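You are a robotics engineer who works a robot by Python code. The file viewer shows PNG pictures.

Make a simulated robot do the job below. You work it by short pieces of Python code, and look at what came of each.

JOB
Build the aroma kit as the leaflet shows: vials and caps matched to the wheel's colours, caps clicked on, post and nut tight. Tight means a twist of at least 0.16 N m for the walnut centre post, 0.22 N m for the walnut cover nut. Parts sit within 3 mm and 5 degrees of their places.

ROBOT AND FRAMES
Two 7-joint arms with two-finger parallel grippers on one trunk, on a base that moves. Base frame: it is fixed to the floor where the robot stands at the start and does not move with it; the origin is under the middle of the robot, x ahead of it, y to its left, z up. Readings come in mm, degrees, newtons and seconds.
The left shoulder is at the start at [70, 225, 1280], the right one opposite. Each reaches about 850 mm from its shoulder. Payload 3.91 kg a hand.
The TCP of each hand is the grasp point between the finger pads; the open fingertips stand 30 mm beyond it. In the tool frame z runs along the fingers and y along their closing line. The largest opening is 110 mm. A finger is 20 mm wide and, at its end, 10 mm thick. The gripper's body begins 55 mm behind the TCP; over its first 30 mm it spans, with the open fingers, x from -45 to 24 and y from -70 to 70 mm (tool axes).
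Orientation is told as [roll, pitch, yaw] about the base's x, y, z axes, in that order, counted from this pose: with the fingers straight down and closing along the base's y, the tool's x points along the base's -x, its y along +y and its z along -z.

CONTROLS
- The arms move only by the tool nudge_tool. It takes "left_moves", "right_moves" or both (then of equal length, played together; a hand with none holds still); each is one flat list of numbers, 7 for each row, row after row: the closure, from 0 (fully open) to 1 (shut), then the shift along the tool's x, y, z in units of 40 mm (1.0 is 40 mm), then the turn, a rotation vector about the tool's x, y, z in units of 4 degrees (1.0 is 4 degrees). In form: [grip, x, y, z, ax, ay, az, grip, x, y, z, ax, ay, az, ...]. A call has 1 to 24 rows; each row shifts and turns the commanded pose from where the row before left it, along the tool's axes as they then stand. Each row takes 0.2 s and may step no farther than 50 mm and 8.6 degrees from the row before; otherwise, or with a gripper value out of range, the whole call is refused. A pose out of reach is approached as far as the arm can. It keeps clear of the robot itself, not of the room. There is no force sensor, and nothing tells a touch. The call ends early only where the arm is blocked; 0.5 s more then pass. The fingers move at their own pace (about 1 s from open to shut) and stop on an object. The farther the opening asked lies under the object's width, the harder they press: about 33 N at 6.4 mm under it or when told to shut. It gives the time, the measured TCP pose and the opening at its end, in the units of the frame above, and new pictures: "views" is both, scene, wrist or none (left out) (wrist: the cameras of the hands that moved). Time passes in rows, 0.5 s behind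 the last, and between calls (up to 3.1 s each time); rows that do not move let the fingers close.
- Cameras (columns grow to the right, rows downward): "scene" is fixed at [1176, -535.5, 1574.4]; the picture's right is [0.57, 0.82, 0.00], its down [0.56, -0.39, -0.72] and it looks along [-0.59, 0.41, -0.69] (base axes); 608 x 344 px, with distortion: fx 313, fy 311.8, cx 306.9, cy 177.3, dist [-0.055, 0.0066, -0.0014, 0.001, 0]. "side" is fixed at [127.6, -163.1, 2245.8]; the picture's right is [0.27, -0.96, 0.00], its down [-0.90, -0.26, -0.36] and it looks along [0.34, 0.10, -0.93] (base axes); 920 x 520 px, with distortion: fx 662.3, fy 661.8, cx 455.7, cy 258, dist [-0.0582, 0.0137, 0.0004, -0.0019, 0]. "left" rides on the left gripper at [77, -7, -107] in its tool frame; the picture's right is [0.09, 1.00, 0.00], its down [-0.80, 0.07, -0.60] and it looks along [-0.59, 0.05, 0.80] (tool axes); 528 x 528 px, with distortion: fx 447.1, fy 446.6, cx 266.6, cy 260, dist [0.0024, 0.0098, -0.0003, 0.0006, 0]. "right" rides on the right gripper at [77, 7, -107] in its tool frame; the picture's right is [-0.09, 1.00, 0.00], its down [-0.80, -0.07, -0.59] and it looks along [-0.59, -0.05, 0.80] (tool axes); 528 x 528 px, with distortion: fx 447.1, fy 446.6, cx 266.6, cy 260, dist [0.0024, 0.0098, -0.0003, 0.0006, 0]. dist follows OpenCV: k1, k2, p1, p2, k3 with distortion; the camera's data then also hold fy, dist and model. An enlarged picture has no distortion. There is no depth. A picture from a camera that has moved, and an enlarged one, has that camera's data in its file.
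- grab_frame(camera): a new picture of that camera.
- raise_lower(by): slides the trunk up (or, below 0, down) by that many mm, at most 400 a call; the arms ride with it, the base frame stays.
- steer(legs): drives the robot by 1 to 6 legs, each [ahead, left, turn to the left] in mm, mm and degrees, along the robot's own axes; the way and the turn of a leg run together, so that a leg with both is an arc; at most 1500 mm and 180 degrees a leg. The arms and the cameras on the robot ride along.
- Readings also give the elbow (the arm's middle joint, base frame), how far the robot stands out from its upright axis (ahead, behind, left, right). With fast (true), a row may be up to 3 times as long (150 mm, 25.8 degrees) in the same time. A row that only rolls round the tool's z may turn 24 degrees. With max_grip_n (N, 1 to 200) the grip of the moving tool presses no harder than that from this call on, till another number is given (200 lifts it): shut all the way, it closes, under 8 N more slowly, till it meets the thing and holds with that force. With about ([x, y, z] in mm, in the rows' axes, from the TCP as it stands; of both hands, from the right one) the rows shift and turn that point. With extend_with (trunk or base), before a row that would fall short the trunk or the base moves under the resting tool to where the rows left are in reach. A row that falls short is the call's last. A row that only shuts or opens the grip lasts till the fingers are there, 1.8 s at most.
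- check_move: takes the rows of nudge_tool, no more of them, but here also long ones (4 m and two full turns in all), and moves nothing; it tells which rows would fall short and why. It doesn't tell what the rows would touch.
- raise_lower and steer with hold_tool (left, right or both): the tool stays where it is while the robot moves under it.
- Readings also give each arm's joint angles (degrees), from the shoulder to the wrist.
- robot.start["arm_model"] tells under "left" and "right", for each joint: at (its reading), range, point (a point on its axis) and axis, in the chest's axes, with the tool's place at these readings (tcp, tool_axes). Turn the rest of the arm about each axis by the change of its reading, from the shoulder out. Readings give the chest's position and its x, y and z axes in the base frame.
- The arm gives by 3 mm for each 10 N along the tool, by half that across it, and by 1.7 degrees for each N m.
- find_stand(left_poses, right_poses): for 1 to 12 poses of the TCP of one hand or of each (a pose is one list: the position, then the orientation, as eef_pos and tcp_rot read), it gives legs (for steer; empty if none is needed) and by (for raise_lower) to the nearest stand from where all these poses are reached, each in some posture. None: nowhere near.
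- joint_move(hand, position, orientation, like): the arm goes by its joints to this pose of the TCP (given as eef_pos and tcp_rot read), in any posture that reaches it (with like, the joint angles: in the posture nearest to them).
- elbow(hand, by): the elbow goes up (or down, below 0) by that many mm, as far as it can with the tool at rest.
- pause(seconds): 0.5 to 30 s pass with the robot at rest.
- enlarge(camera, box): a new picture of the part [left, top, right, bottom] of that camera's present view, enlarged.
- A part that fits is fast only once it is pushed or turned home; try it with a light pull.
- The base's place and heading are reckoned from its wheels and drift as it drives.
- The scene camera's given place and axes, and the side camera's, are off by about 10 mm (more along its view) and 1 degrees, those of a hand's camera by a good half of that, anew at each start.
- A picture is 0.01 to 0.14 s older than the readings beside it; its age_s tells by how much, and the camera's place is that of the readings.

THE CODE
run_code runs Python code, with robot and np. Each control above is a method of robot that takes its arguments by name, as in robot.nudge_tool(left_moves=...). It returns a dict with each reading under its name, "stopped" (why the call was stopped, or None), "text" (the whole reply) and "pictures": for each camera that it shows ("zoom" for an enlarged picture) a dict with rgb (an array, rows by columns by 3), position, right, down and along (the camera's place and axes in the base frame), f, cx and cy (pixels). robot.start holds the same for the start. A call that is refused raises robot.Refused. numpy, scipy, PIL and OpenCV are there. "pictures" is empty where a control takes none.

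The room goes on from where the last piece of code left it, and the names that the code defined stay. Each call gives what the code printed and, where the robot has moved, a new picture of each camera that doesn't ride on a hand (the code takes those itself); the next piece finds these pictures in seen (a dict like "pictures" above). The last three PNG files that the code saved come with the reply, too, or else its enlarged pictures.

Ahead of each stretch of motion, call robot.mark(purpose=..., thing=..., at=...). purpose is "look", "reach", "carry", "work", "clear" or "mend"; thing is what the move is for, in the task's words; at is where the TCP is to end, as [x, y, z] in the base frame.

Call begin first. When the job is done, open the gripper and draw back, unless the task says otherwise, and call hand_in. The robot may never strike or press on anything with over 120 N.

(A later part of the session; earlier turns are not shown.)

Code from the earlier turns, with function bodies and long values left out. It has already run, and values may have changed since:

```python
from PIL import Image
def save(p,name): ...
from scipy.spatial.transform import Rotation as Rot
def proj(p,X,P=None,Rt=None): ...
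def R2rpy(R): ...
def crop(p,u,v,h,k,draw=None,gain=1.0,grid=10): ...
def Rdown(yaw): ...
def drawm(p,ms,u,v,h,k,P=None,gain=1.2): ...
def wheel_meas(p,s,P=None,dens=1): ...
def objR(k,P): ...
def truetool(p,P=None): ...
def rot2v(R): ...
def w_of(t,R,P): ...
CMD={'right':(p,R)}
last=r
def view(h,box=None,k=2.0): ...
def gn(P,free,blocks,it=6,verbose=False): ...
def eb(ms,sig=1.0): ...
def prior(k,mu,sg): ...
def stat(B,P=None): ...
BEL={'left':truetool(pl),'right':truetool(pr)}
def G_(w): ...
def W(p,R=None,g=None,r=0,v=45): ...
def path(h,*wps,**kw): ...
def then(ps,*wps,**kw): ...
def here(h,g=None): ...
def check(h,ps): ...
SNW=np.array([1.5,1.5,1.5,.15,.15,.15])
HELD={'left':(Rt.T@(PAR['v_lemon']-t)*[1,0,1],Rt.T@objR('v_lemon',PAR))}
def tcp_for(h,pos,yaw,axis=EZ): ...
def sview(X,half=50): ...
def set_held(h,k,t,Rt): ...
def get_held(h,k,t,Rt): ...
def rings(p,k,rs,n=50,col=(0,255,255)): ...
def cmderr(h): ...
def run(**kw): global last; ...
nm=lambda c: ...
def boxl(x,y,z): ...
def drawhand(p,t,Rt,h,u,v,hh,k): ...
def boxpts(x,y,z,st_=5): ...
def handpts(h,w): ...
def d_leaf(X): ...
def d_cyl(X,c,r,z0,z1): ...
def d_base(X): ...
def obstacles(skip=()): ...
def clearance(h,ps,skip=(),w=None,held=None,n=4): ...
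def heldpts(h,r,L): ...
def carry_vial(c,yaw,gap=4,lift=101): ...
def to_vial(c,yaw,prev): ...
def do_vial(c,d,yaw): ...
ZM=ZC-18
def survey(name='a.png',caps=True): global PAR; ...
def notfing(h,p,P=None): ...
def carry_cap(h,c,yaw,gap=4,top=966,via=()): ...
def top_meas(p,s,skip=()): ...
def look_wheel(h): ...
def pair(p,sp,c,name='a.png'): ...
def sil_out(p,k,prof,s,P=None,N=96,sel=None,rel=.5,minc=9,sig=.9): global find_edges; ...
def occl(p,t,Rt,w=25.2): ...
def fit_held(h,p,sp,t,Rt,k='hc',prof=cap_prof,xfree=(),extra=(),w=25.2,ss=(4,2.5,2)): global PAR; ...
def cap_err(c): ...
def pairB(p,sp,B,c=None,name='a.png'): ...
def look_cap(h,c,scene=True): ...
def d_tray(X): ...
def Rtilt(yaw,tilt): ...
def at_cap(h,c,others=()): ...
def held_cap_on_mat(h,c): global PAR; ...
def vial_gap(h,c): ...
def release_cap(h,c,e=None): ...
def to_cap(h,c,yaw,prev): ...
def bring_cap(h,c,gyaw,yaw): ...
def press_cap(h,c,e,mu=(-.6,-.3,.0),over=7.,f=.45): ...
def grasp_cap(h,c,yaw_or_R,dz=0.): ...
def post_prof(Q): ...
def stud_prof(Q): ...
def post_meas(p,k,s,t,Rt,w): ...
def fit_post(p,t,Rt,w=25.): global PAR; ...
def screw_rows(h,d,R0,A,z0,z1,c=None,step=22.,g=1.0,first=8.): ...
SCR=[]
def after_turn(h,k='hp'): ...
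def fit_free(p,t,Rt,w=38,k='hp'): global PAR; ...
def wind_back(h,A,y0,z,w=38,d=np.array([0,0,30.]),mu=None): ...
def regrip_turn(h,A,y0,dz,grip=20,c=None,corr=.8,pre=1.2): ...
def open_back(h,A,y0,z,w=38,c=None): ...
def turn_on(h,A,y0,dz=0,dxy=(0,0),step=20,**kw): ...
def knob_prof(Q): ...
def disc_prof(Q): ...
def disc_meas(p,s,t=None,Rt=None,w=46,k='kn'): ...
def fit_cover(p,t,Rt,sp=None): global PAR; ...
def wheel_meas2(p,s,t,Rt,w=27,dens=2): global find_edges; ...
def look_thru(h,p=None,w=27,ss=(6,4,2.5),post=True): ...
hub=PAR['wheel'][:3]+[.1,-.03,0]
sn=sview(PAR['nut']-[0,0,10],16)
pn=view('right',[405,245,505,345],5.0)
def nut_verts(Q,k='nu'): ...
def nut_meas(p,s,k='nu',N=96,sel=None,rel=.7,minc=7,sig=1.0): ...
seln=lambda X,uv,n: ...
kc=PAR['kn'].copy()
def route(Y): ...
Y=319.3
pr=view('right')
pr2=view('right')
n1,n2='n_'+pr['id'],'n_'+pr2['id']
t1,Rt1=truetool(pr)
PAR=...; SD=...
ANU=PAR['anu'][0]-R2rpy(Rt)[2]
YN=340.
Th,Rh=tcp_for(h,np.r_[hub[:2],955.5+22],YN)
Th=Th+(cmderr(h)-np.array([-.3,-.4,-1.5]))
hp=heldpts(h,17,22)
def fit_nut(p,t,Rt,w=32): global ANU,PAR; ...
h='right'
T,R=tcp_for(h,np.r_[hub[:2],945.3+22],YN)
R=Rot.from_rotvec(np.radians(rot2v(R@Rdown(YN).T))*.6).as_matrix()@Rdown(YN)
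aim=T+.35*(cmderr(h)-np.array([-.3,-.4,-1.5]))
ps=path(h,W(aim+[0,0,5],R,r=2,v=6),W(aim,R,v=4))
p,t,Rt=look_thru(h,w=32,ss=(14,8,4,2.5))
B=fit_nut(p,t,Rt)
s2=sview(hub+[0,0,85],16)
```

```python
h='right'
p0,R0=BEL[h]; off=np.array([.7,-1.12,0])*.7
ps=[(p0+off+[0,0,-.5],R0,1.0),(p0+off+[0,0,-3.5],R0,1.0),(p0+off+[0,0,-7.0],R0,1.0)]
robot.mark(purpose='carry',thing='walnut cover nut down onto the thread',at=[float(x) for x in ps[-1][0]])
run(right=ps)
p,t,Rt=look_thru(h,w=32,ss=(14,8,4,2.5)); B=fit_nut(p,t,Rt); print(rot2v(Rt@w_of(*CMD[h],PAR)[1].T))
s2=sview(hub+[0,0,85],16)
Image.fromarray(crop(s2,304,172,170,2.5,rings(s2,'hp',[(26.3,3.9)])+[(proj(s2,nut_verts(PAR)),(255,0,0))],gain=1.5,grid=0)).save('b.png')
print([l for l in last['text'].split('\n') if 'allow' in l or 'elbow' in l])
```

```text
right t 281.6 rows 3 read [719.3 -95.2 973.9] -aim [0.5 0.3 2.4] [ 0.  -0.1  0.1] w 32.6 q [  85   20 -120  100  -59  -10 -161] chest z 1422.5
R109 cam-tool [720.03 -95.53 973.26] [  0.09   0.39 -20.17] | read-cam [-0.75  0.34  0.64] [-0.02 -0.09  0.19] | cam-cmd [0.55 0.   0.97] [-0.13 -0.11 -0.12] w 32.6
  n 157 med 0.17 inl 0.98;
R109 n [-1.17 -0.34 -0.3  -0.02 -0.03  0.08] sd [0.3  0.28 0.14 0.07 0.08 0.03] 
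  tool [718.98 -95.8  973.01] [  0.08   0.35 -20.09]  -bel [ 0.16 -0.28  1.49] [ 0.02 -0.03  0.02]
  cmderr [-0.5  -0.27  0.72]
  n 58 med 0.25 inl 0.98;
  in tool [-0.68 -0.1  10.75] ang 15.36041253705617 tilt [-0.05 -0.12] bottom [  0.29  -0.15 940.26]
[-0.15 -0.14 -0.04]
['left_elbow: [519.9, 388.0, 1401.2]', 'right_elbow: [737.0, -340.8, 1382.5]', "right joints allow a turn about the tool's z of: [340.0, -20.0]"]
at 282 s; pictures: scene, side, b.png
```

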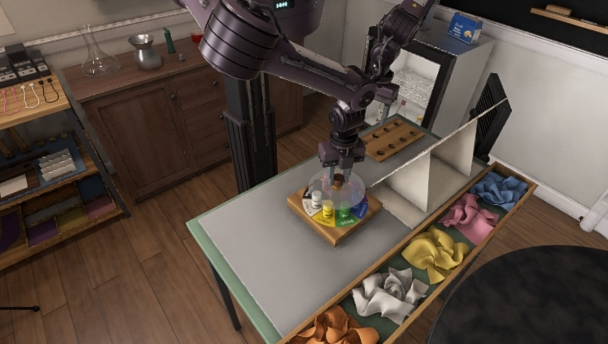

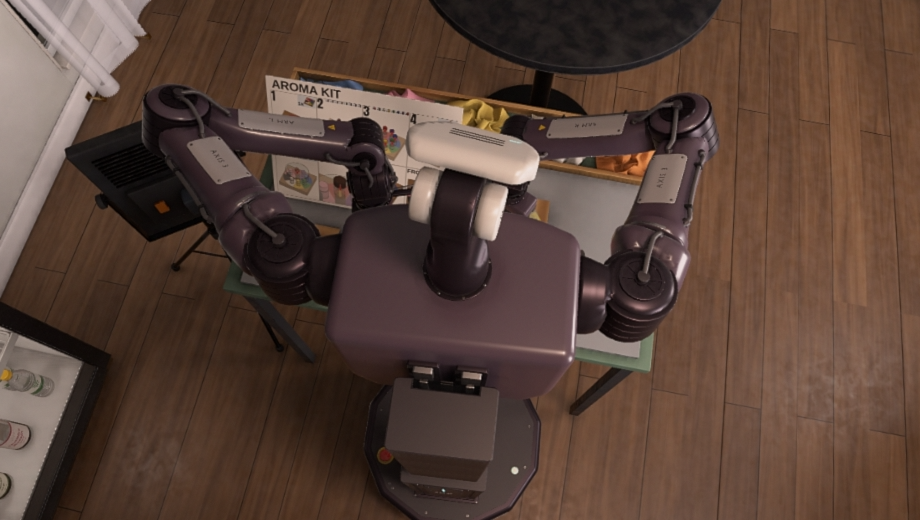

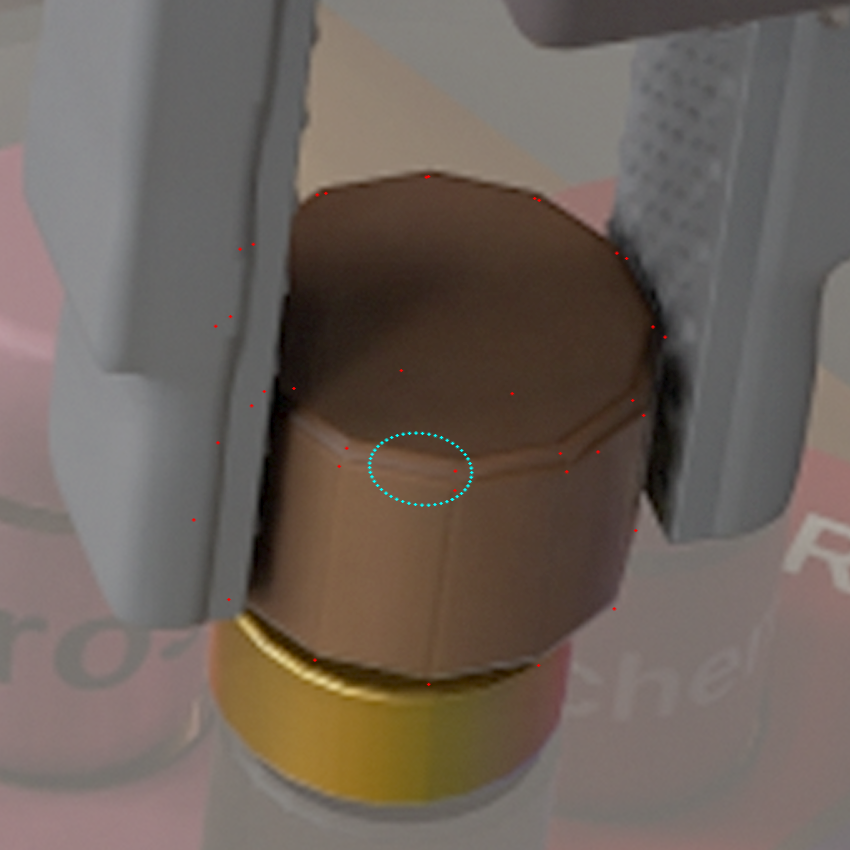

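```python
h='right'; HELD[h]=(np.array([-.3,-.03,10.35]),HELD[h][1]); HN=(HELD[h][0].copy(),HELD[h][1].copy())
def after_nut(w=32):
    p,t,Rt=look_thru('right',w=w,ss=(14,8,4,2.5))
    pc,Rc=w_of(*CMD['right'],PAR); print('  rot real-cmd',rot2v(Rt@Rc.T),'yaw',R2rpy(Rt)[2])
    SCR.append(('right',last['t'],t.copy(),R2rpy(Rt),cmderr('right'),rot2v(Rt@Rc.T))); return p,t,Rt
def survey2():
    """wheel shift from the scene camera, from the edges outside the cover"""
    p=sview(PAR['wheel'][:3]+[0,0,22],50.5); w0=PAR['wheel'].copy(); P=dict(PAR)
    for s_ in(4,2.5):
        B=eb(wheel_meas(p,s_,P,dens=2)); P,SD=gn(P,['wheel'],B+[lambda Q:(Q['wheel'][2:3]-w0[2])/.01])
    print('wheel shift',P['wheel']-w0,end=' '); stat(B,P); return p,P
z0=BEL[h][0][2]
ps=screw_rows(h,np.array([-.2,0,30.]),Rdown(YN),335,z0-1.0,z0-2.2,c=hub[:2],step=23.5)
check(h,ps)
robot.mark(purpose='work',thing='screw the walnut cover nut on',at=[float(x) for x in ps[-1][0]])
run(right=ps)
p,t,Rt=after_nut(); B=fit_nut(p,t,Rt); print('dz',t[2]-z0)
sp,P_=survey2(); save(p,'a.png'); save(sview(hub+[0,0,85],22),'b.png')
print([l for l in last['text'].split('\n') if 'allow' in l or 'elbow' in l])
```

```text
right t 285.3 rows 16 read [718.6 -96.6 971.4] -aim [-0.5 -0.6  0.6] [-0.1 -0.1  0.2] w 32.6 q [ 66  26 -96  97 -76 -24 164] chest z 1420.4
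R110 cam-tool [719.1  -95.09 971.96] [ 0.08 -0.13  5.27] | read-cam [-0.52 -1.49 -0.56] [-0.18  0.02 -0.05] | cam-cmd [-0.49  0.61  1.87] [-0.06 -0.27  0.23] w 32.6
  n 146 med 0.21 inl 0.99;
R110 n [-0.39 -0.99 -0.22 -0.01 -0.06  0.08] sd [0.3  0.26 0.13 0.06 0.08 0.03] 
  tool [718.82 -95.99 971.83] [ 0.06 -0.19  5.35]  -bel [-0.27 -0.02  1.02] [ 0.08 -0.18  0.35]
  cmderr [-0.77 -0.29  1.73]
  rot real-cmd [-0.07 -0.33  0.31] yaw 5.351569980717005
  n 58 med 0.21 inl 0.95;
  in tool [-0.55 -0.05 10.61] ang 15.499507479746768 tilt [-0.05 -0.64] bottom [  0.37  -0.03 939.22]
dz -1.1833357758862348
wheel shift [ 0.33  0.02  0.   -0.05]   n 301 med 0.15 inl 0.9;
['left_elbow: [519.9, 388.0, 1401.2]', 'right_elbow: [707.9, -374.7, 1302.9]', "right joints allow a turn about the tool's z of: [10.0, -360.0]"]
at 285 s; pictures: scene, side, a.png, b.png
```

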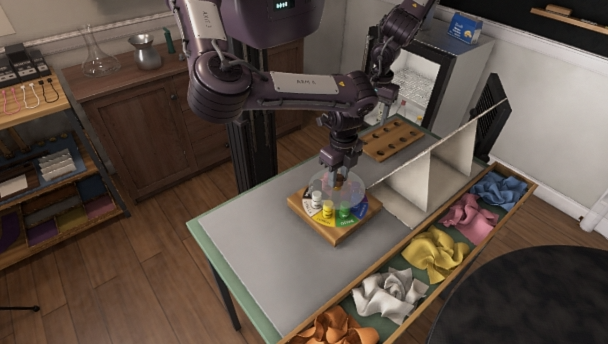

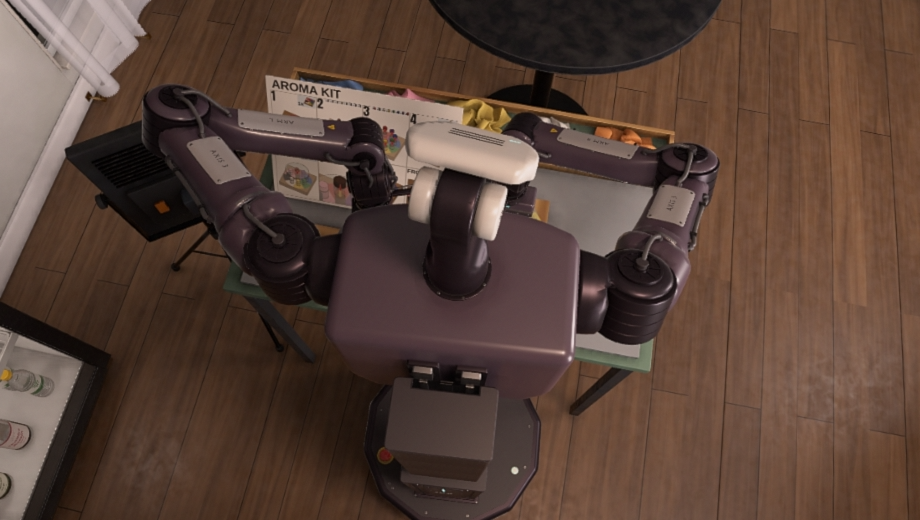

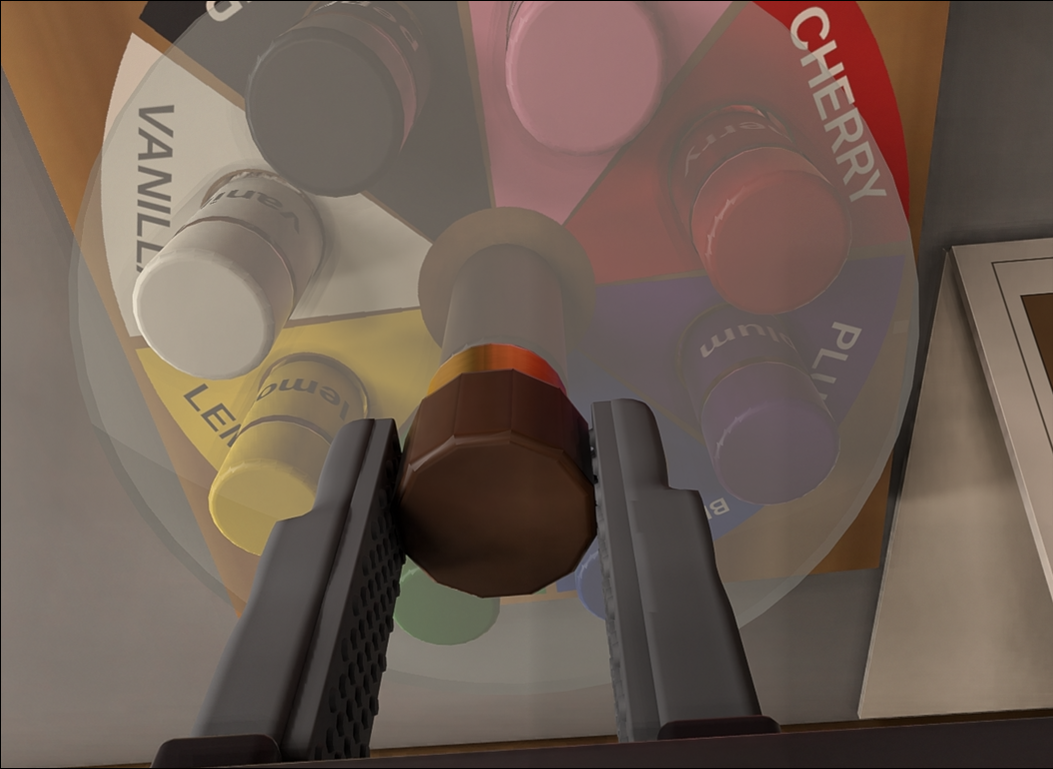

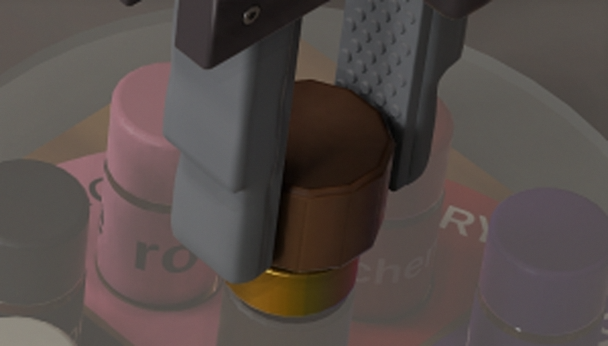

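```python
h='right'
def fit_nut_free(p,t,Rt,w=44):
    global PAR
    mu=PAR['nu'].copy(); a0=PAR['anu'].copy()
    for s_ in(8,4,2.5):
        B=eb(nut_meas(p,s_,sel=occl(p,t,Rt,w)))
        PAR,SD=gn(PAR,['nu','tnu','anu'],B+[prior('nu',np.r_[hub[:2],mu[2]],[.25,.25,1.5]),prior('tnu',[0,0],.2),prior('anu',a0,5)])
    stat(B); print('  nut',PAR['nu'],SD['nu'],'gap',PAR['nu'][2]-22-936.6,'in tool',Rt.T@(PAR['nu']-t),'ang',(PAR['anu'][0]-R2rpy(Rt)[2])%30); return B
robot.mark(purpose='work',thing='open and wind back for the next turn of the walnut cover nut',at=[719.3,-96.0,971.3])
BEL[h]=(BEL[h][0],BEL[h][1]); zt=BEL[h][0][2]
ps=here(h,G_(44))+screw_rows(h,np.array([0,0,30.]),Rdown(5.2),-330,zt,zt+2.4,step=23.5,g=G_(44),c=hub[:2]+[-.3,0])
check(h,ps); run(right=ps); BEL[h]=(BEL[h][0]-[0,0,2.8],BEL[h][1])
p,t,Rt=after_nut(44); B=fit_nut_free(p,t,Rt)
Image.fromarray(drawm(p,[m for b in B for m in b.ms],500,450,220,2,gain=1.5)).save('a.png'); save(sview(hub+[0,0,85],22),'b.png')
print([l for l in last['text'].split('\n') if 'allow' in l or 'elbow' in l])
```

```text
right t 289.7 rows 17 read [718.9 -97.1 971.2] -aim [-0.1 -1.1 -3. ] [-0.2  0.3 -0.6] w 43.5 q [  92   14 -130  102  -51   -5 -150] chest z 1420.1
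R111 cam-tool [719.52 -96.68 971.97] [ -0.29   0.19 -25.27] | read-cam [-0.65 -0.4  -0.77] [-0.    0.01 -0.11] | cam-cmd [-0.23 -1.02 -0.52] [-0.26 -0.03 -0.15] w 43.5
  n 152 med 0.18 inl 0.99;
R111 n [-0.57  0.12 -0.4  -0.01 -0.03  0.1 ] sd [0.29 0.28 0.13 0.07 0.08 0.03] 
  tool [719.1  -96.47 971.61] [ -0.29   0.16 -25.17]  -bel [ 0.11 -0.51  0.19] [-0.2   0.27 -0.37]
  cmderr [-0.65 -0.8  -0.88]
  rot real-cmd [-0.27 -0.06 -0.05] yaw -25.167677307697303
  n 96 med 0.18 inl 0.94;
  nut [719.48 -96.14 961.2 ] [0.09 0.06 0.13] gap 2.601970113288189 in tool [-0.24  0.51 10.41] ang 15.567315343581726
['left_elbow: [520.4, 389.0, 1397.5]', 'right_elbow: [741.2, -313.4, 1419.4]', "right joints allow a turn about the tool's z of: [340.0, -30.0]"]
at 290 s; pictures: scene, side, a.png, b.png
```

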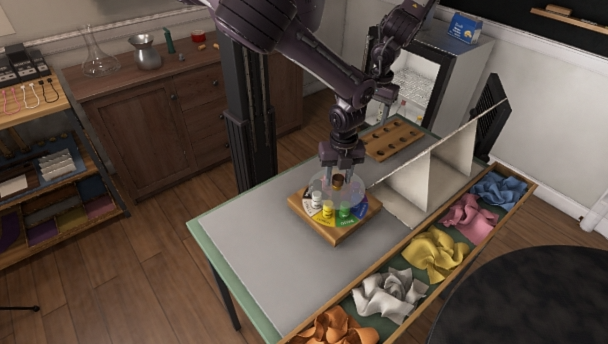

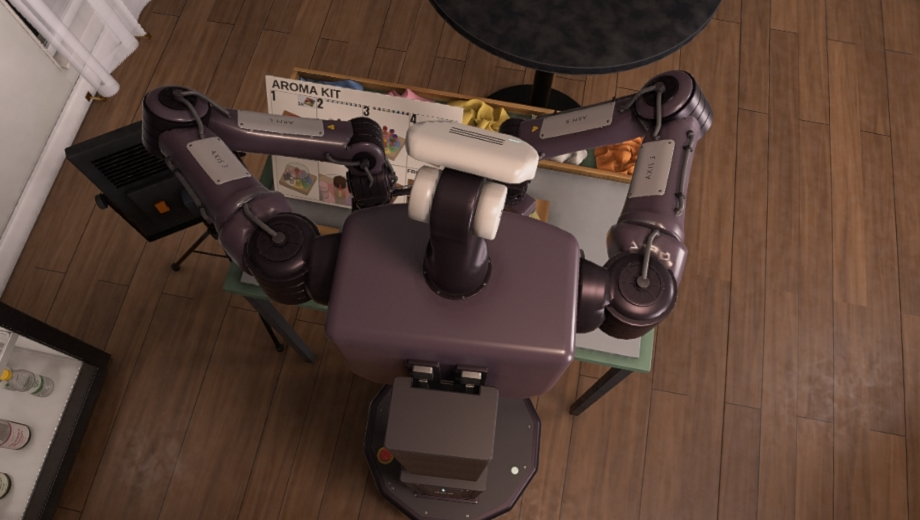

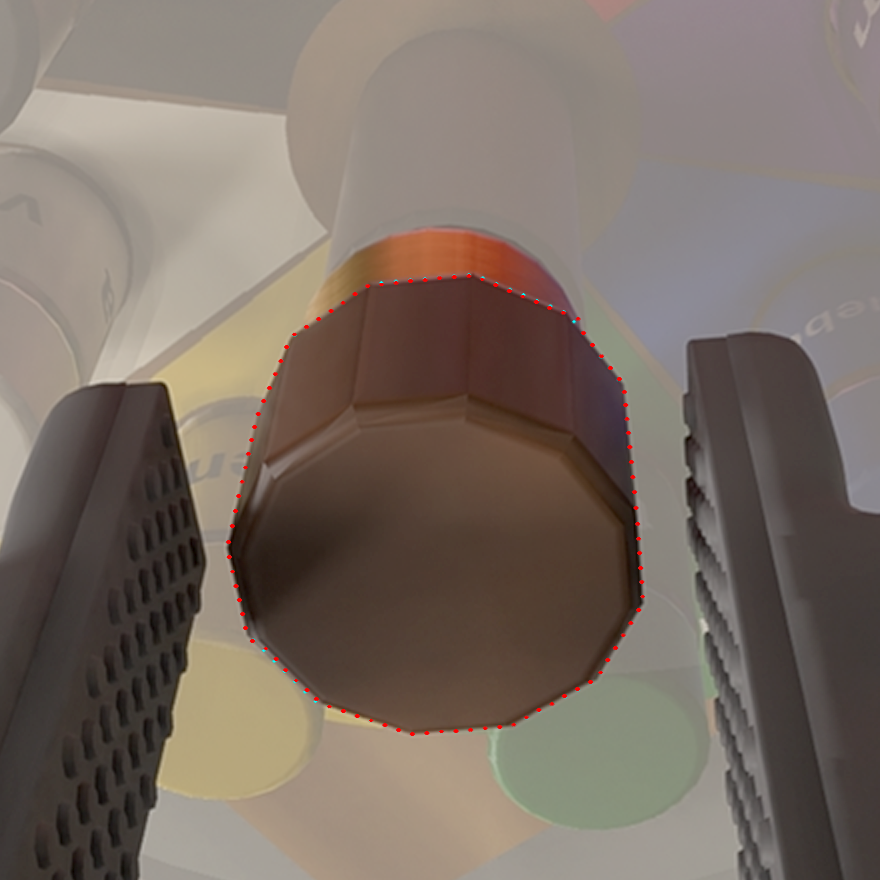

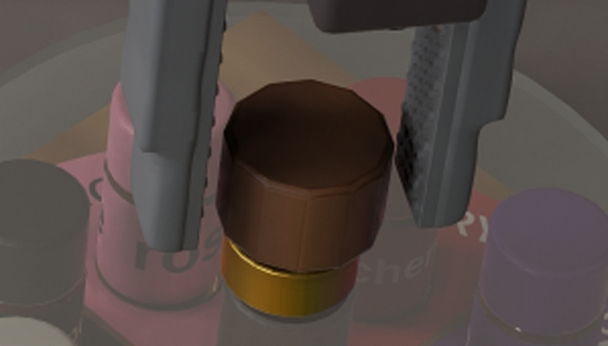

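```python
h='right'
robot.mark(purpose='work',thing='screw the walnut cover nut on',at=[719.3,-96.0,970.4])
z0=BEL[h][0][2]
regrip_turn(h,330,335,-1.15,grip=20,c=hub[:2],corr=.7,pre=1.2); PAR['anu']=PAR['anu']-330; PAR['nu'][2]-=1.15
p,t,Rt=after_nut(); B=fit_nut_free(p,t,Rt,32); print('dz',t[2]-z0); sp,P_=survey2()
if SCR[-1][5][2]<.55 and abs(P_['wheel'][3]-PAR['wheel'][3])<.3:
    robot.mark(purpose='work',thing='open and wind back for the next turn of the walnut cover nut',at=[719.3,-96.0,970.3])
    zt=t[2]; pre=cmderr(h)[2]+1.0
    ps=here(h,G_(44))+screw_rows(h,np.array([0,0,30.]),Rdown(5.1),-330,zt,zt+pre,step=23.5,g=G_(44),c=hub[:2]+[-.1,.3])
    check(h,ps); run(right=ps); BEL[h]=(BEL[h][0]-[0,0,pre],BEL[h][1])
    p,t,Rt=after_nut(44); B=fit_nut_free(p,t,Rt)
Image.fromarray(drawm(p,[m for b in B for m in b.ms],500,450,220,2,gain=1.5)).save('a.png'); save(sview(hub+[0,0,85],22),'b.png')
```

```text
right t 294.3 rows 18 read [721.6 -95.9 970.8] -aim [2.4 0.2 1.5] [ 0.  -0.1 -0.1] w 32.9 q [ 64  26 -94  97 -77 -25 164] chest z 1419.4
R112 cam-tool [719.78 -96.13 969.89] [ 0.02 -0.23  4.87] | read-cam [1.8  0.23 0.91] [-0.03  0.12  0.05] | cam-cmd [-0.1  -0.82 -0.25] [-0.23 -0.28 -0.18] w 32.9
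  n 149 med 0.23 inl 0.99;
R112 n [-0.52  0.06  1.05 -0.01  0.04  0.13] sd [0.28 0.25 0.13 0.06 0.07 0.03] 
  tool [719.21 -95.91 970.89] [ 0.01 -0.19  5.  ]  -bel [-0.02  0.2   1.63] [ 0.03 -0.19 -0.  ]
  cmderr [-0.67 -0.6   0.75]
  rot real-cmd [-0.25 -0.25 -0.05] yaw 4.999123204205137
  n 58 med 0.13 inl 0.95;
  nut [719.53 -95.96 960.  ] [0.11 0.06 0.15] gap 1.403304842133366 in tool [-0.28 -0.08 10.89] ang 15.425704877252372
dz -0.7179682070780018
wheel shift [ 0.32  0.05  0.   -0.05]   n 295 med 0.15 inl 0.91;
right t 298.6 rows 17 read [719.9 -95.5 970.9] -aim [ 0.7  0.2 -1.7] [0.2 0.5 0. ] w 43.9 q [  92   15 -129  102  -51   -5 -151] chest z 1416.9
R113 cam-tool [718.75 -93.64 969.86] [  0.03   0.47 -24.94] | read-cam [ 1.13 -1.85  1.04] [-0.01  0.04  0.06] | cam-cmd [-1.11  1.42 -2.03] [-0.02  0.17 -0.09] w 43.9
  n 154 med 0.18 inl 0.99;
R113 n [-0.44 -1.27  0.14 -0.04 -0.05  0.08] sd [0.29 0.28 0.13 0.07 0.08 0.03] 
  tool [718.45 -94.88 970.09] [  0.01   0.41 -24.85]  -bel [-0.73  0.77 -0.8 ] [0.18 0.37 0.05]
  cmderr [-1.4   0.17 -1.8 ]
  rot real-cmd [-0.07  0.12 -0.  ] yaw -24.85212427399443
  n 96 med 0.15 inl 0.95;
  nut [719.46 -96.16 960.07] [0.09 0.06 0.13] gap 1.4691493441177954 in tool [-1.53 -0.74 10.01] ang 14.800229204213167
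at 299 s; pictures: scene, side, a.png, b.png
```

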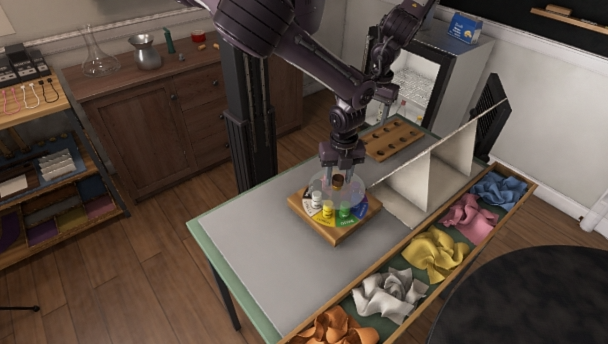

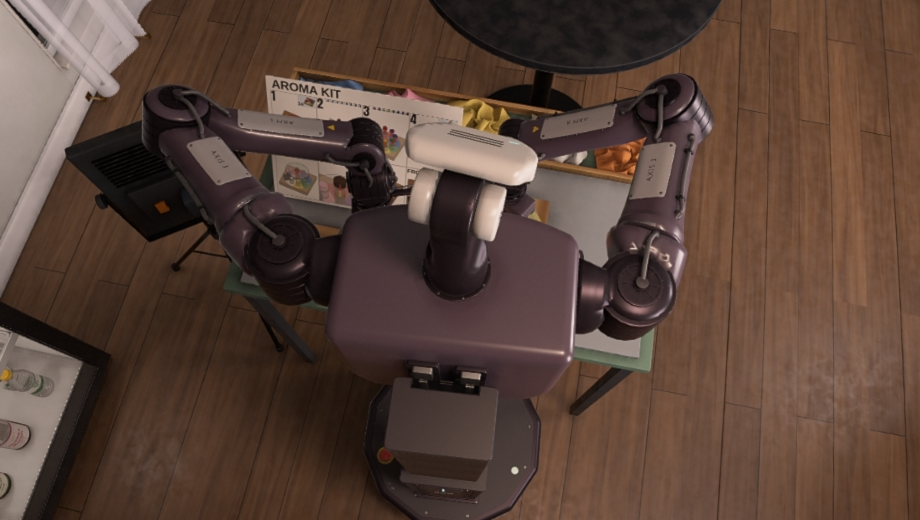

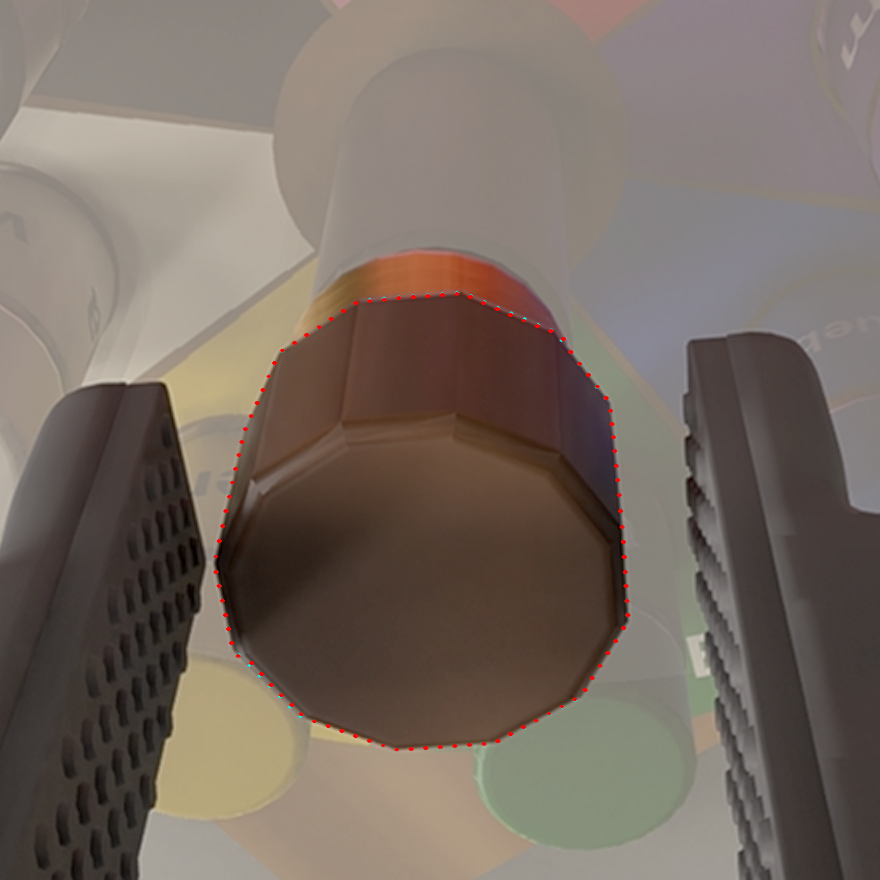

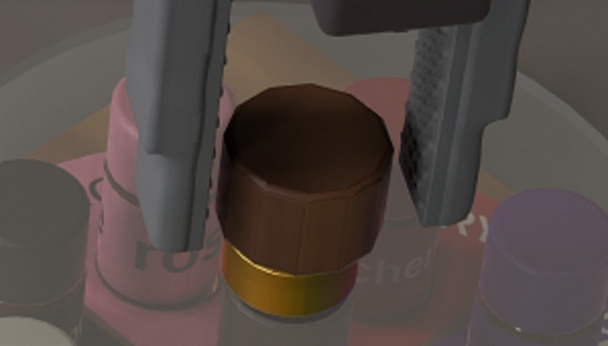

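```python
h='right'
robot.mark(purpose='work',thing='screw the walnut cover nut on',at=[719.3,-96.0,969.0])
y=335
regrip_turn(h,270,y,-.95,grip=20,c=hub[:2],corr=.65,pre=1.2); y-=270; PAR['anu']=PAR['anu']-270; PAR['nu'][2]-=.95
PS=[]
for i in range(3):
    p,t,Rt=after_nut(); B=fit_nut_free(p,t,Rt,32); sp,P_=survey2(); PS.append(p)
    if SCR[-1][5][2]>.5 or abs(P_['wheel'][3]-PAR['wheel'][3])>.3 or i==2: break
    turn_on(h,30,y,-.1,step=16); y-=30; PAR['anu']=PAR['anu']-30
print(y,[l for l in last['text'].split('\n') if 'allow' in l])
Image.fromarray(drawm(p,[m for b in B for m in b.ms],500,450,220,2,gain=1.5)).save('a.png'); save(sview(hub+[0,0,85],22),'b.png')
```

```text
right t 302.9 rows 15 read [719.7 -96.3 969.2] -aim [ 0.7 -0.7  1.3] [ 0.   0.1 -0.5] w 33.3 q [  70   25 -101   98  -72  -21  106] chest z 1419.3
R114 cam-tool [719.86 -96.33 969.69] [-0.03 -0.07 64.54] | read-cam [-0.19  0.04 -0.49] [-0.01  0.15 -0.01] | cam-cmd [-0.53 -0.58 -0.06] [-0.02  0.06 -0.47] w 33.3
  n 152 med 0.17 inl 0.99;
R114 n [-0.48  0.21 -0.56  0.04  0.06  0.07] sd [0.27 0.29 0.13 0.08 0.07 0.03] 
  tool [719.19 -95.99 969.13] [ 0.04 -0.08 64.61]  -bel [ 0.2  -0.41  1.18] [ 0.08 -0.   -0.39]
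  cmderr [-1.21 -0.24 -0.62]
  rot real-cmd [ 0.02  0.12 -0.39] yaw 64.61195789096331
  n 58 med 0.18 inl 0.98;
  nut [719.36 -95.65 959.15] [0.08 0.1  0.15] gap 0.5467925257939896 in tool [-0.37 -0.02  9.98] ang 14.995161366718094
wheel shift [ 0.34  0.06  0.   -0.05]   n 298 med 0.14 inl 0.9;
right t 303.8 rows 3 read [719.7 -96.2 969.1] -aim [ 0.5 -0.2  0.1] [ 0.1 -0.1  0.2] w 33.3 q [  69   25 -101   97  -72  -21  135] chest z 1420.7
R115 cam-tool [718.21 -95.1  968.99] [ 0.09 -0.01 35.17] | read-cam [ 1.47 -1.09  0.11] [-0.02 -0.13  0.06] | cam-cmd [-2.18  0.65 -0.66] [ 0.09  0.17 -0.22] w 33.3
  n 161 med 0.19 inl 0.99;
R115 n [ 0.98 -1.06 -0.    0.01 -0.05  0.09] sd [0.26 0.24 0.13 0.06 0.07 0.03] 
  tool [719.22 -96.04 969.05] [ 0.06 -0.05 35.25]  -bel [ 0.03 -0.05  0.03] [ 0.08 -0.    0.25]
  cmderr [-1.18 -0.28 -0.59]
  rot real-cmd [ 0.1   0.12 -0.14] yaw 35.25373946051203
  n 58 med 0.17 inl 0.97;
  nut [719.55 -95.85 959.06] [0.11 0.08 0.15] gap 0.4591398266744591 in tool [-0.37 -0.05  9.99] ang 15.353215484546809
wheel shift [ 0.35  0.05  0.   -0.05]   n 298 med 0.14 inl 0.9;
right t 304.7 rows 3 read [719.5 -96.2 969. ] -aim [ 0.3 -0.2  0. ] [ 0.  -0.1 -0.1] w 33.3 q [ 65  26 -95  97 -76 -25 164] chest z 1420.6
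R116 cam-tool [719.19 -96.55 969.73] [-0.06 -0.17  4.98] | read-cam [ 0.29  0.35 -0.73] [ 0.05  0.08 -0.05] | cam-cmd [-1.2  -0.79  0.18] [ 0.05 -0.06 -0.16] w 33.3
  n 145 med 0.21 inl 0.99;
R116 n [-0.12  0.21 -0.69  0.13  0.02  0.13] sd [0.28 0.25 0.13 0.06 0.07 0.03] 
  tool [719.05 -95.91 969.  ] [ 0.07 -0.16  5.11]  -bel [-0.17  0.13  0.05] [ 0.08 -0.16  0.11]
  cmderr [-1.35 -0.15 -0.55]
  rot real-cmd [ 0.18 -0.04 -0.03] yaw 5.112776498598889
  n 58 med 0.19 inl 0.95;
  nut [719.53 -95.91 958.93] [0.11 0.06 0.15] gap 0.32778248649071884 in tool [-0.45 -0.05 10.07] ang 14.978988742905585
wheel shift [ 0.36  0.05  0.   -0.05]   n 298 med 0.14 inl 0.91;
5 ["right joints allow a turn about the tool's z of: [10.0, -360.0]"]
at 305 s; pictures: scene, side, a.png, b.png
```

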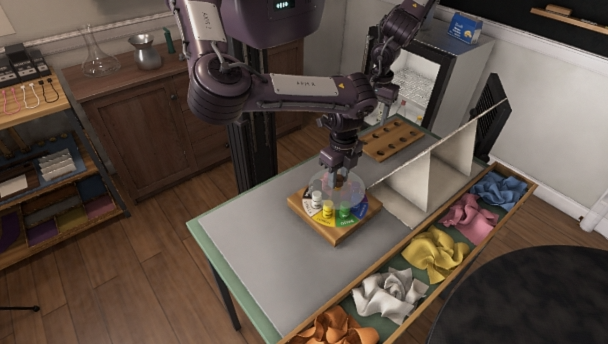

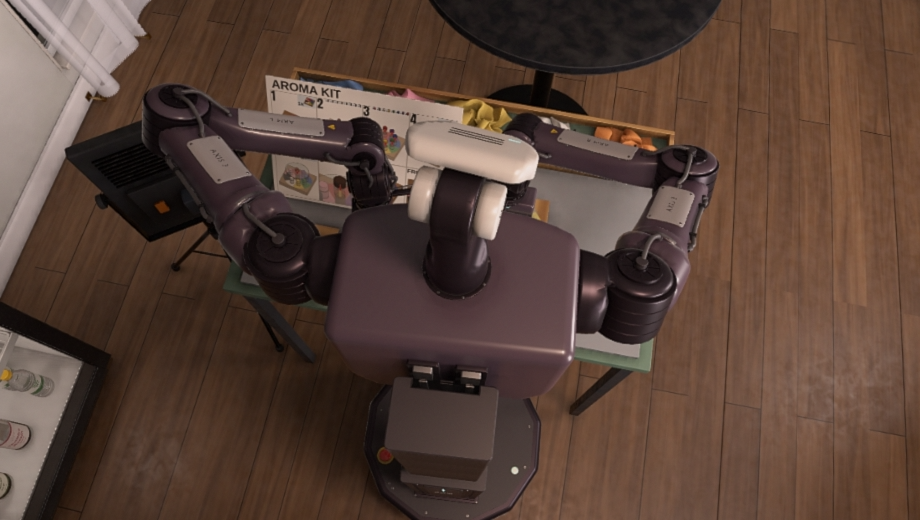

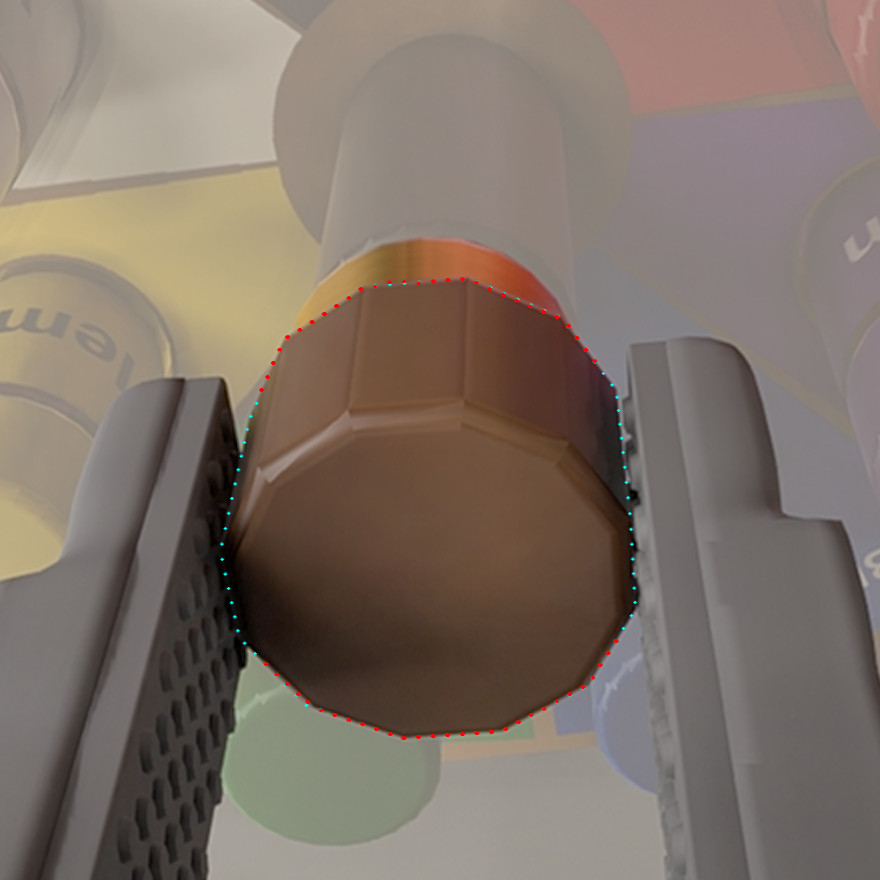

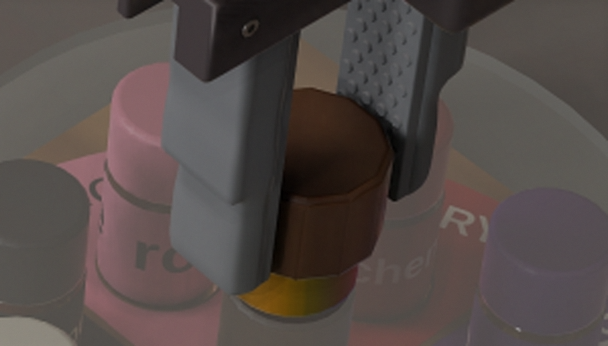

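```python
h='right'
robot.mark(purpose='work',thing='open and wind back for the last turn of the walnut cover nut',at=[719.3,-96.0,969.0])
zt=BEL[h][0][2]; pre=cmderr(h)[2]+1.2
ps=here(h,G_(44))+screw_rows(h,np.array([0,0,30.]),Rdown(5.1),-180,zt,zt+pre,step=23.5,g=G_(44),c=hub[:2]+[-.2,0])
check(h,ps); run(right=ps); BEL[h]=(BEL[h][0]-[0,0,pre],BEL[h][1])
p,t,Rt=after_nut(44); B=fit_nut_free(p,t,Rt)
robot.mark(purpose='work',thing='tighten the walnut cover nut',at=[719.3,-96.0,968.7])
y=185.1
regrip_turn(h,55,y,-.2,grip=20,c=hub[:2],corr=.65,pre=2.2); y-=55; PAR['anu']=PAR['anu']-55; PAR['nu'][2]-=.2
PS=[]
for i in range(6):
    p,t,Rt=after_nut(); B=fit_nut_free(p,t,Rt,32); sp,P_=survey2(); PS.append(p)
    ang=(PAR['anu'][0]-R2rpy(Rt)[2])%30
    if SCR[-1][5][2]>.4 or abs(ang-15.2)>1.2 or abs(P_['wheel'][3]-PAR['wheel'][3])>.3 or i==5: break
    turn_on(h,16,y,-.05,step=16); y-=16; PAR['anu']=PAR['anu']-16
print(y,[l for l in last['text'].split('\n') if 'allow' in l])
Image.fromarray(drawm(p,[m for b in B for m in b.ms],500,450,220,2,gain=1.5)).save('a.png'); save(sview(hub+[0,0,85],22),'b.png')
```

```text
right t 307.5 rows 10 read [718.4 -95.5 968.4] -aim [-0.7  0.5 -1.3] [-0.4  0.3  0.3] w 44.3 q [  87   18 -124  100  -56   -9   -5] chest z 1422.9
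R117 cam-tool [719.22 -96.72 967.05] [   0.53   -0.31 -174.68] | read-cam [-0.84  1.23  1.35] [0.13 0.   0.1 ] | cam-cmd [-1.22 -0.91 -3.15] [-0.38  0.22  0.2 ] w 44.3
  n 150 med 0.23 inl 0.98;
R117 n [-0.53  0.55  1.21  0.02  0.09  0.16] sd [0.29 0.25 0.13 0.06 0.08 0.03] 
  tool [718.51 -96.36 968.39] [   0.5    -0.39 -174.52]  -bel [-0.58 -0.4  -0.61] [-0.53  0.35  0.38]
  cmderr [-1.92 -0.55 -1.81]
  rot real-cmd [-0.35  0.31  0.36] yaw -174.5182224860103
  n 96 med 0.17 inl 0.95;
  nut [718.92 -95.9  959.02] [0.1  0.04 0.12] gap 0.4233287749274268 in tool [ 0.52 -0.49  9.36] ang 14.408427989668496
right t 309.8 rows 6 read [719.6 -96.5 969. ] -aim [ 0.6 -0.4  3. ] [-0.  -0.3 -0.5] w 32.8 q [  80   22 -115   99  -63  -14   46] chest z 1421.3
R118 cam-tool [719.93 -96.41 967.4 ] [ -0.25   0.09 129.7 ] | read-cam [-0.36 -0.08  1.6 ] [-0.12 -0.03 -0.08] | cam-cmd [-1.01 -0.87 -0.4 ] [-0.26  0.06 -0.04] w 32.8
  n 162 med 0.16 inl 0.99;
R118 n [-0.32  0.25  0.51 -0.01  0.06  0.07] sd [0.23 0.25 0.12 0.07 0.06 0.03] 
  tool [719.4  -96.23 967.95] [ -0.2    0.05 129.77]  -bel [ 0.39 -0.13  1.95] [ 0.09 -0.18 -0.33]
  cmderr [-1.54 -0.69  0.15]
  rot real-cmd [-0.27  0.13  0.03] yaw 129.77287945357077
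  n 57 med 0.19 inl 0.93;
  nut [719.13 -95.72 958.92] [0.08 0.11 0.15] gap 0.31913758657435665 in tool [-0.57 -0.09  9.03] ang 15.477375422922478
wheel shift [ 0.36  0.05  0.   -0.04]   n 297 med 0.14 inl 0.92;
right t 310.5 rows 2 read [719.5 -96.5 969. ] -aim [ 0.1 -0.3  1.1] [ 0.1 -0.2  0. ] w 32.9 q [  78   23 -112   99  -65  -16   61] chest z 1421.3
R119 cam-tool [720.13 -96.25 967.68] [ -0.11   0.09 114.1 ] | read-cam [-0.66 -0.24  1.32] [ 0.12 -0.05  0.02] | cam-cmd [-0.8  -0.71 -0.07] [-0.31 -0.01  0.03] w 32.9
  n 156 med 0.18 inl 0.99;
R119 n [-0.63 -0.02  0.15  0.07 -0.01  0.17] sd [0.24 0.3  0.13 0.08 0.06 0.03] 
  tool [719.29 -96.21 967.92] [ -0.15   0.03 114.27]  -bel [-0.11  0.02  0.03] [ 0.03 -0.15  0.17]
  cmderr [-1.64 -0.66  0.17]
  rot real-cmd [-0.23 -0.02  0.2 ] yaw 114.26739513543394
  n 57 med 0.22 inl 0.89;
  nut [719.17 -95.68 958.93] [0.07 0.12 0.16] gap 0.3292035094931407 in tool [-0.54 -0.08  8.99] ang 15.298699414316616
wheel shift [ 0.36  0.06  0.   -0.05]   n 295 med 0.14 inl 0.91;
right t 311.2 rows 2 read [719.6 -96.7 968.9] -aim [ 0.3 -0.5  1. ] [ 0.2 -0.1  0. ] w 32.8 q [  75   24 -109   98  -67  -17   75] chest z 1421.3
R120 cam-tool [720.76 -96.45 969.19] [-0.18 -0.13 98.08] | read-cam [-1.18 -0.24 -0.29] [0.06 0.09 0.05] | cam-cmd [-0.18 -0.91  1.49] [-0.08 -0.19  0.18] w 32.8
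  n 156 med 0.21 inl 0.97;
R120 n [-1.07 -0.08 -1.41  0.06  0.1   0.15] sd [0.24 0.29 0.13 0.08 0.06 0.03] 
  tool [719.27 -96.41 967.87] [-0.09 -0.21 98.23]  -bel [-0.02 -0.2  -0.01] [ 0.22 -0.06  0.13]
  cmderr [-1.66 -0.86  0.17]
  rot real-cmd [-0.02 -0.08  0.33] yaw 98.23042715990468
  n 57 med 0.2 inl 0.91;
  nut [719.26 -95.66 958.74] [0.06 0.12 0.16] gap 0.1429480022198959 in tool [-0.7  -0.08  9.12] ang 15.361137331883242
wheel shift [ 0.36  0.07  0.   -0.05]   n 298 med 0.14 inl 0.91;
right t 311.9 rows 2 read [719.4 -96.6 968.8] -aim [ 0.1 -0.2  1. ] [-0.1 -0.1 -0.1] w 32.8 q [  74   24 -107   98  -68  -18   91] chest z 1421.0
R121 cam-tool [720.52 -96.63 967.28] [-0.11  0.09 81.93] | read-cam [-1.15  0.04  1.52] [-0.01  0.01  0.09] | cam-cmd [-0.41 -1.08 -0.37] [-0.12 -0.18  0.16] w 32.8
  n 167 med 0.16 inl 0.99;
R121 n [-1.04  0.23  0.49  0.02  0.05  0.2 ] sd [0.24 0.25 0.12 0.07 0.06 0.03] 
  tool [719.1  -96.26 967.78] [-0.05  0.08 82.14]  -bel [-0.18  0.15 -0.04] [-0.08 -0.04  0.04]
  cmderr [-1.84 -0.72  0.13]
  rot real-cmd [-0.1  -0.12  0.36] yaw 82.13631308699999
  n 57 med 0.18 inl 0.93;
  nut [719.25 -95.66 958.69] [0.07 0.12 0.16] gap 0.085290234393824 in tool [-0.63 -0.06  9.09] ang 15.4167516555176
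wheel shift [ 0.36  0.06  0.   -0.05]   n 296 med 0.15 inl 0.9;
right t 312.7 rows 2 read [719.4 -96.6 968.8] -aim [ 0.3 -0.3  1.1] [-0.2  0.1 -0.1] w 32.8 q [  71   25 -104   98  -70  -20  106] chest z 1421.0
R122 cam-tool [720.52 -95.26 968.55] [-0.02 -0.04 66.06] | read-cam [-1.15 -1.33  0.25] [-0.21  0.11 -0.03] | cam-cmd [-0.41  0.29  0.95] [-0.07 -0.16  0.32] w 32.8
  n 151 med 0.16 inl 0.98;
R122 n [-1.28 -1.07 -0.69 -0.06  0.04  0.09] sd [0.27 0.29 0.13 0.08 0.07 0.03] 
  tool [719.05 -96.37 967.75] [-0.    0.03 66.15]  -bel [-0.05 -0.11  0.03] [-0.03  0.01  0.05]
  cmderr [-1.88 -0.82  0.15]
  rot real-cmd [-0.13 -0.11  0.41] yaw 66.14966819864672
  n 57 med 0.14 inl 0.96;
  nut [719.38 -95.76 958.6 ] [0.08 0.11 0.15] gap -0.0036883656476902615 in tool [-0.69 -0.05  9.16] ang 15.008386184194592
wheel shift [ 0.37  0.07  0.   -0.05]   n 297 med 0.14 inl 0.9;
66.1 ["right joints allow a turn about the tool's z of: [70.0, -300.0]"]
at 313 s; pictures: scene, side, a.png, b.png
```

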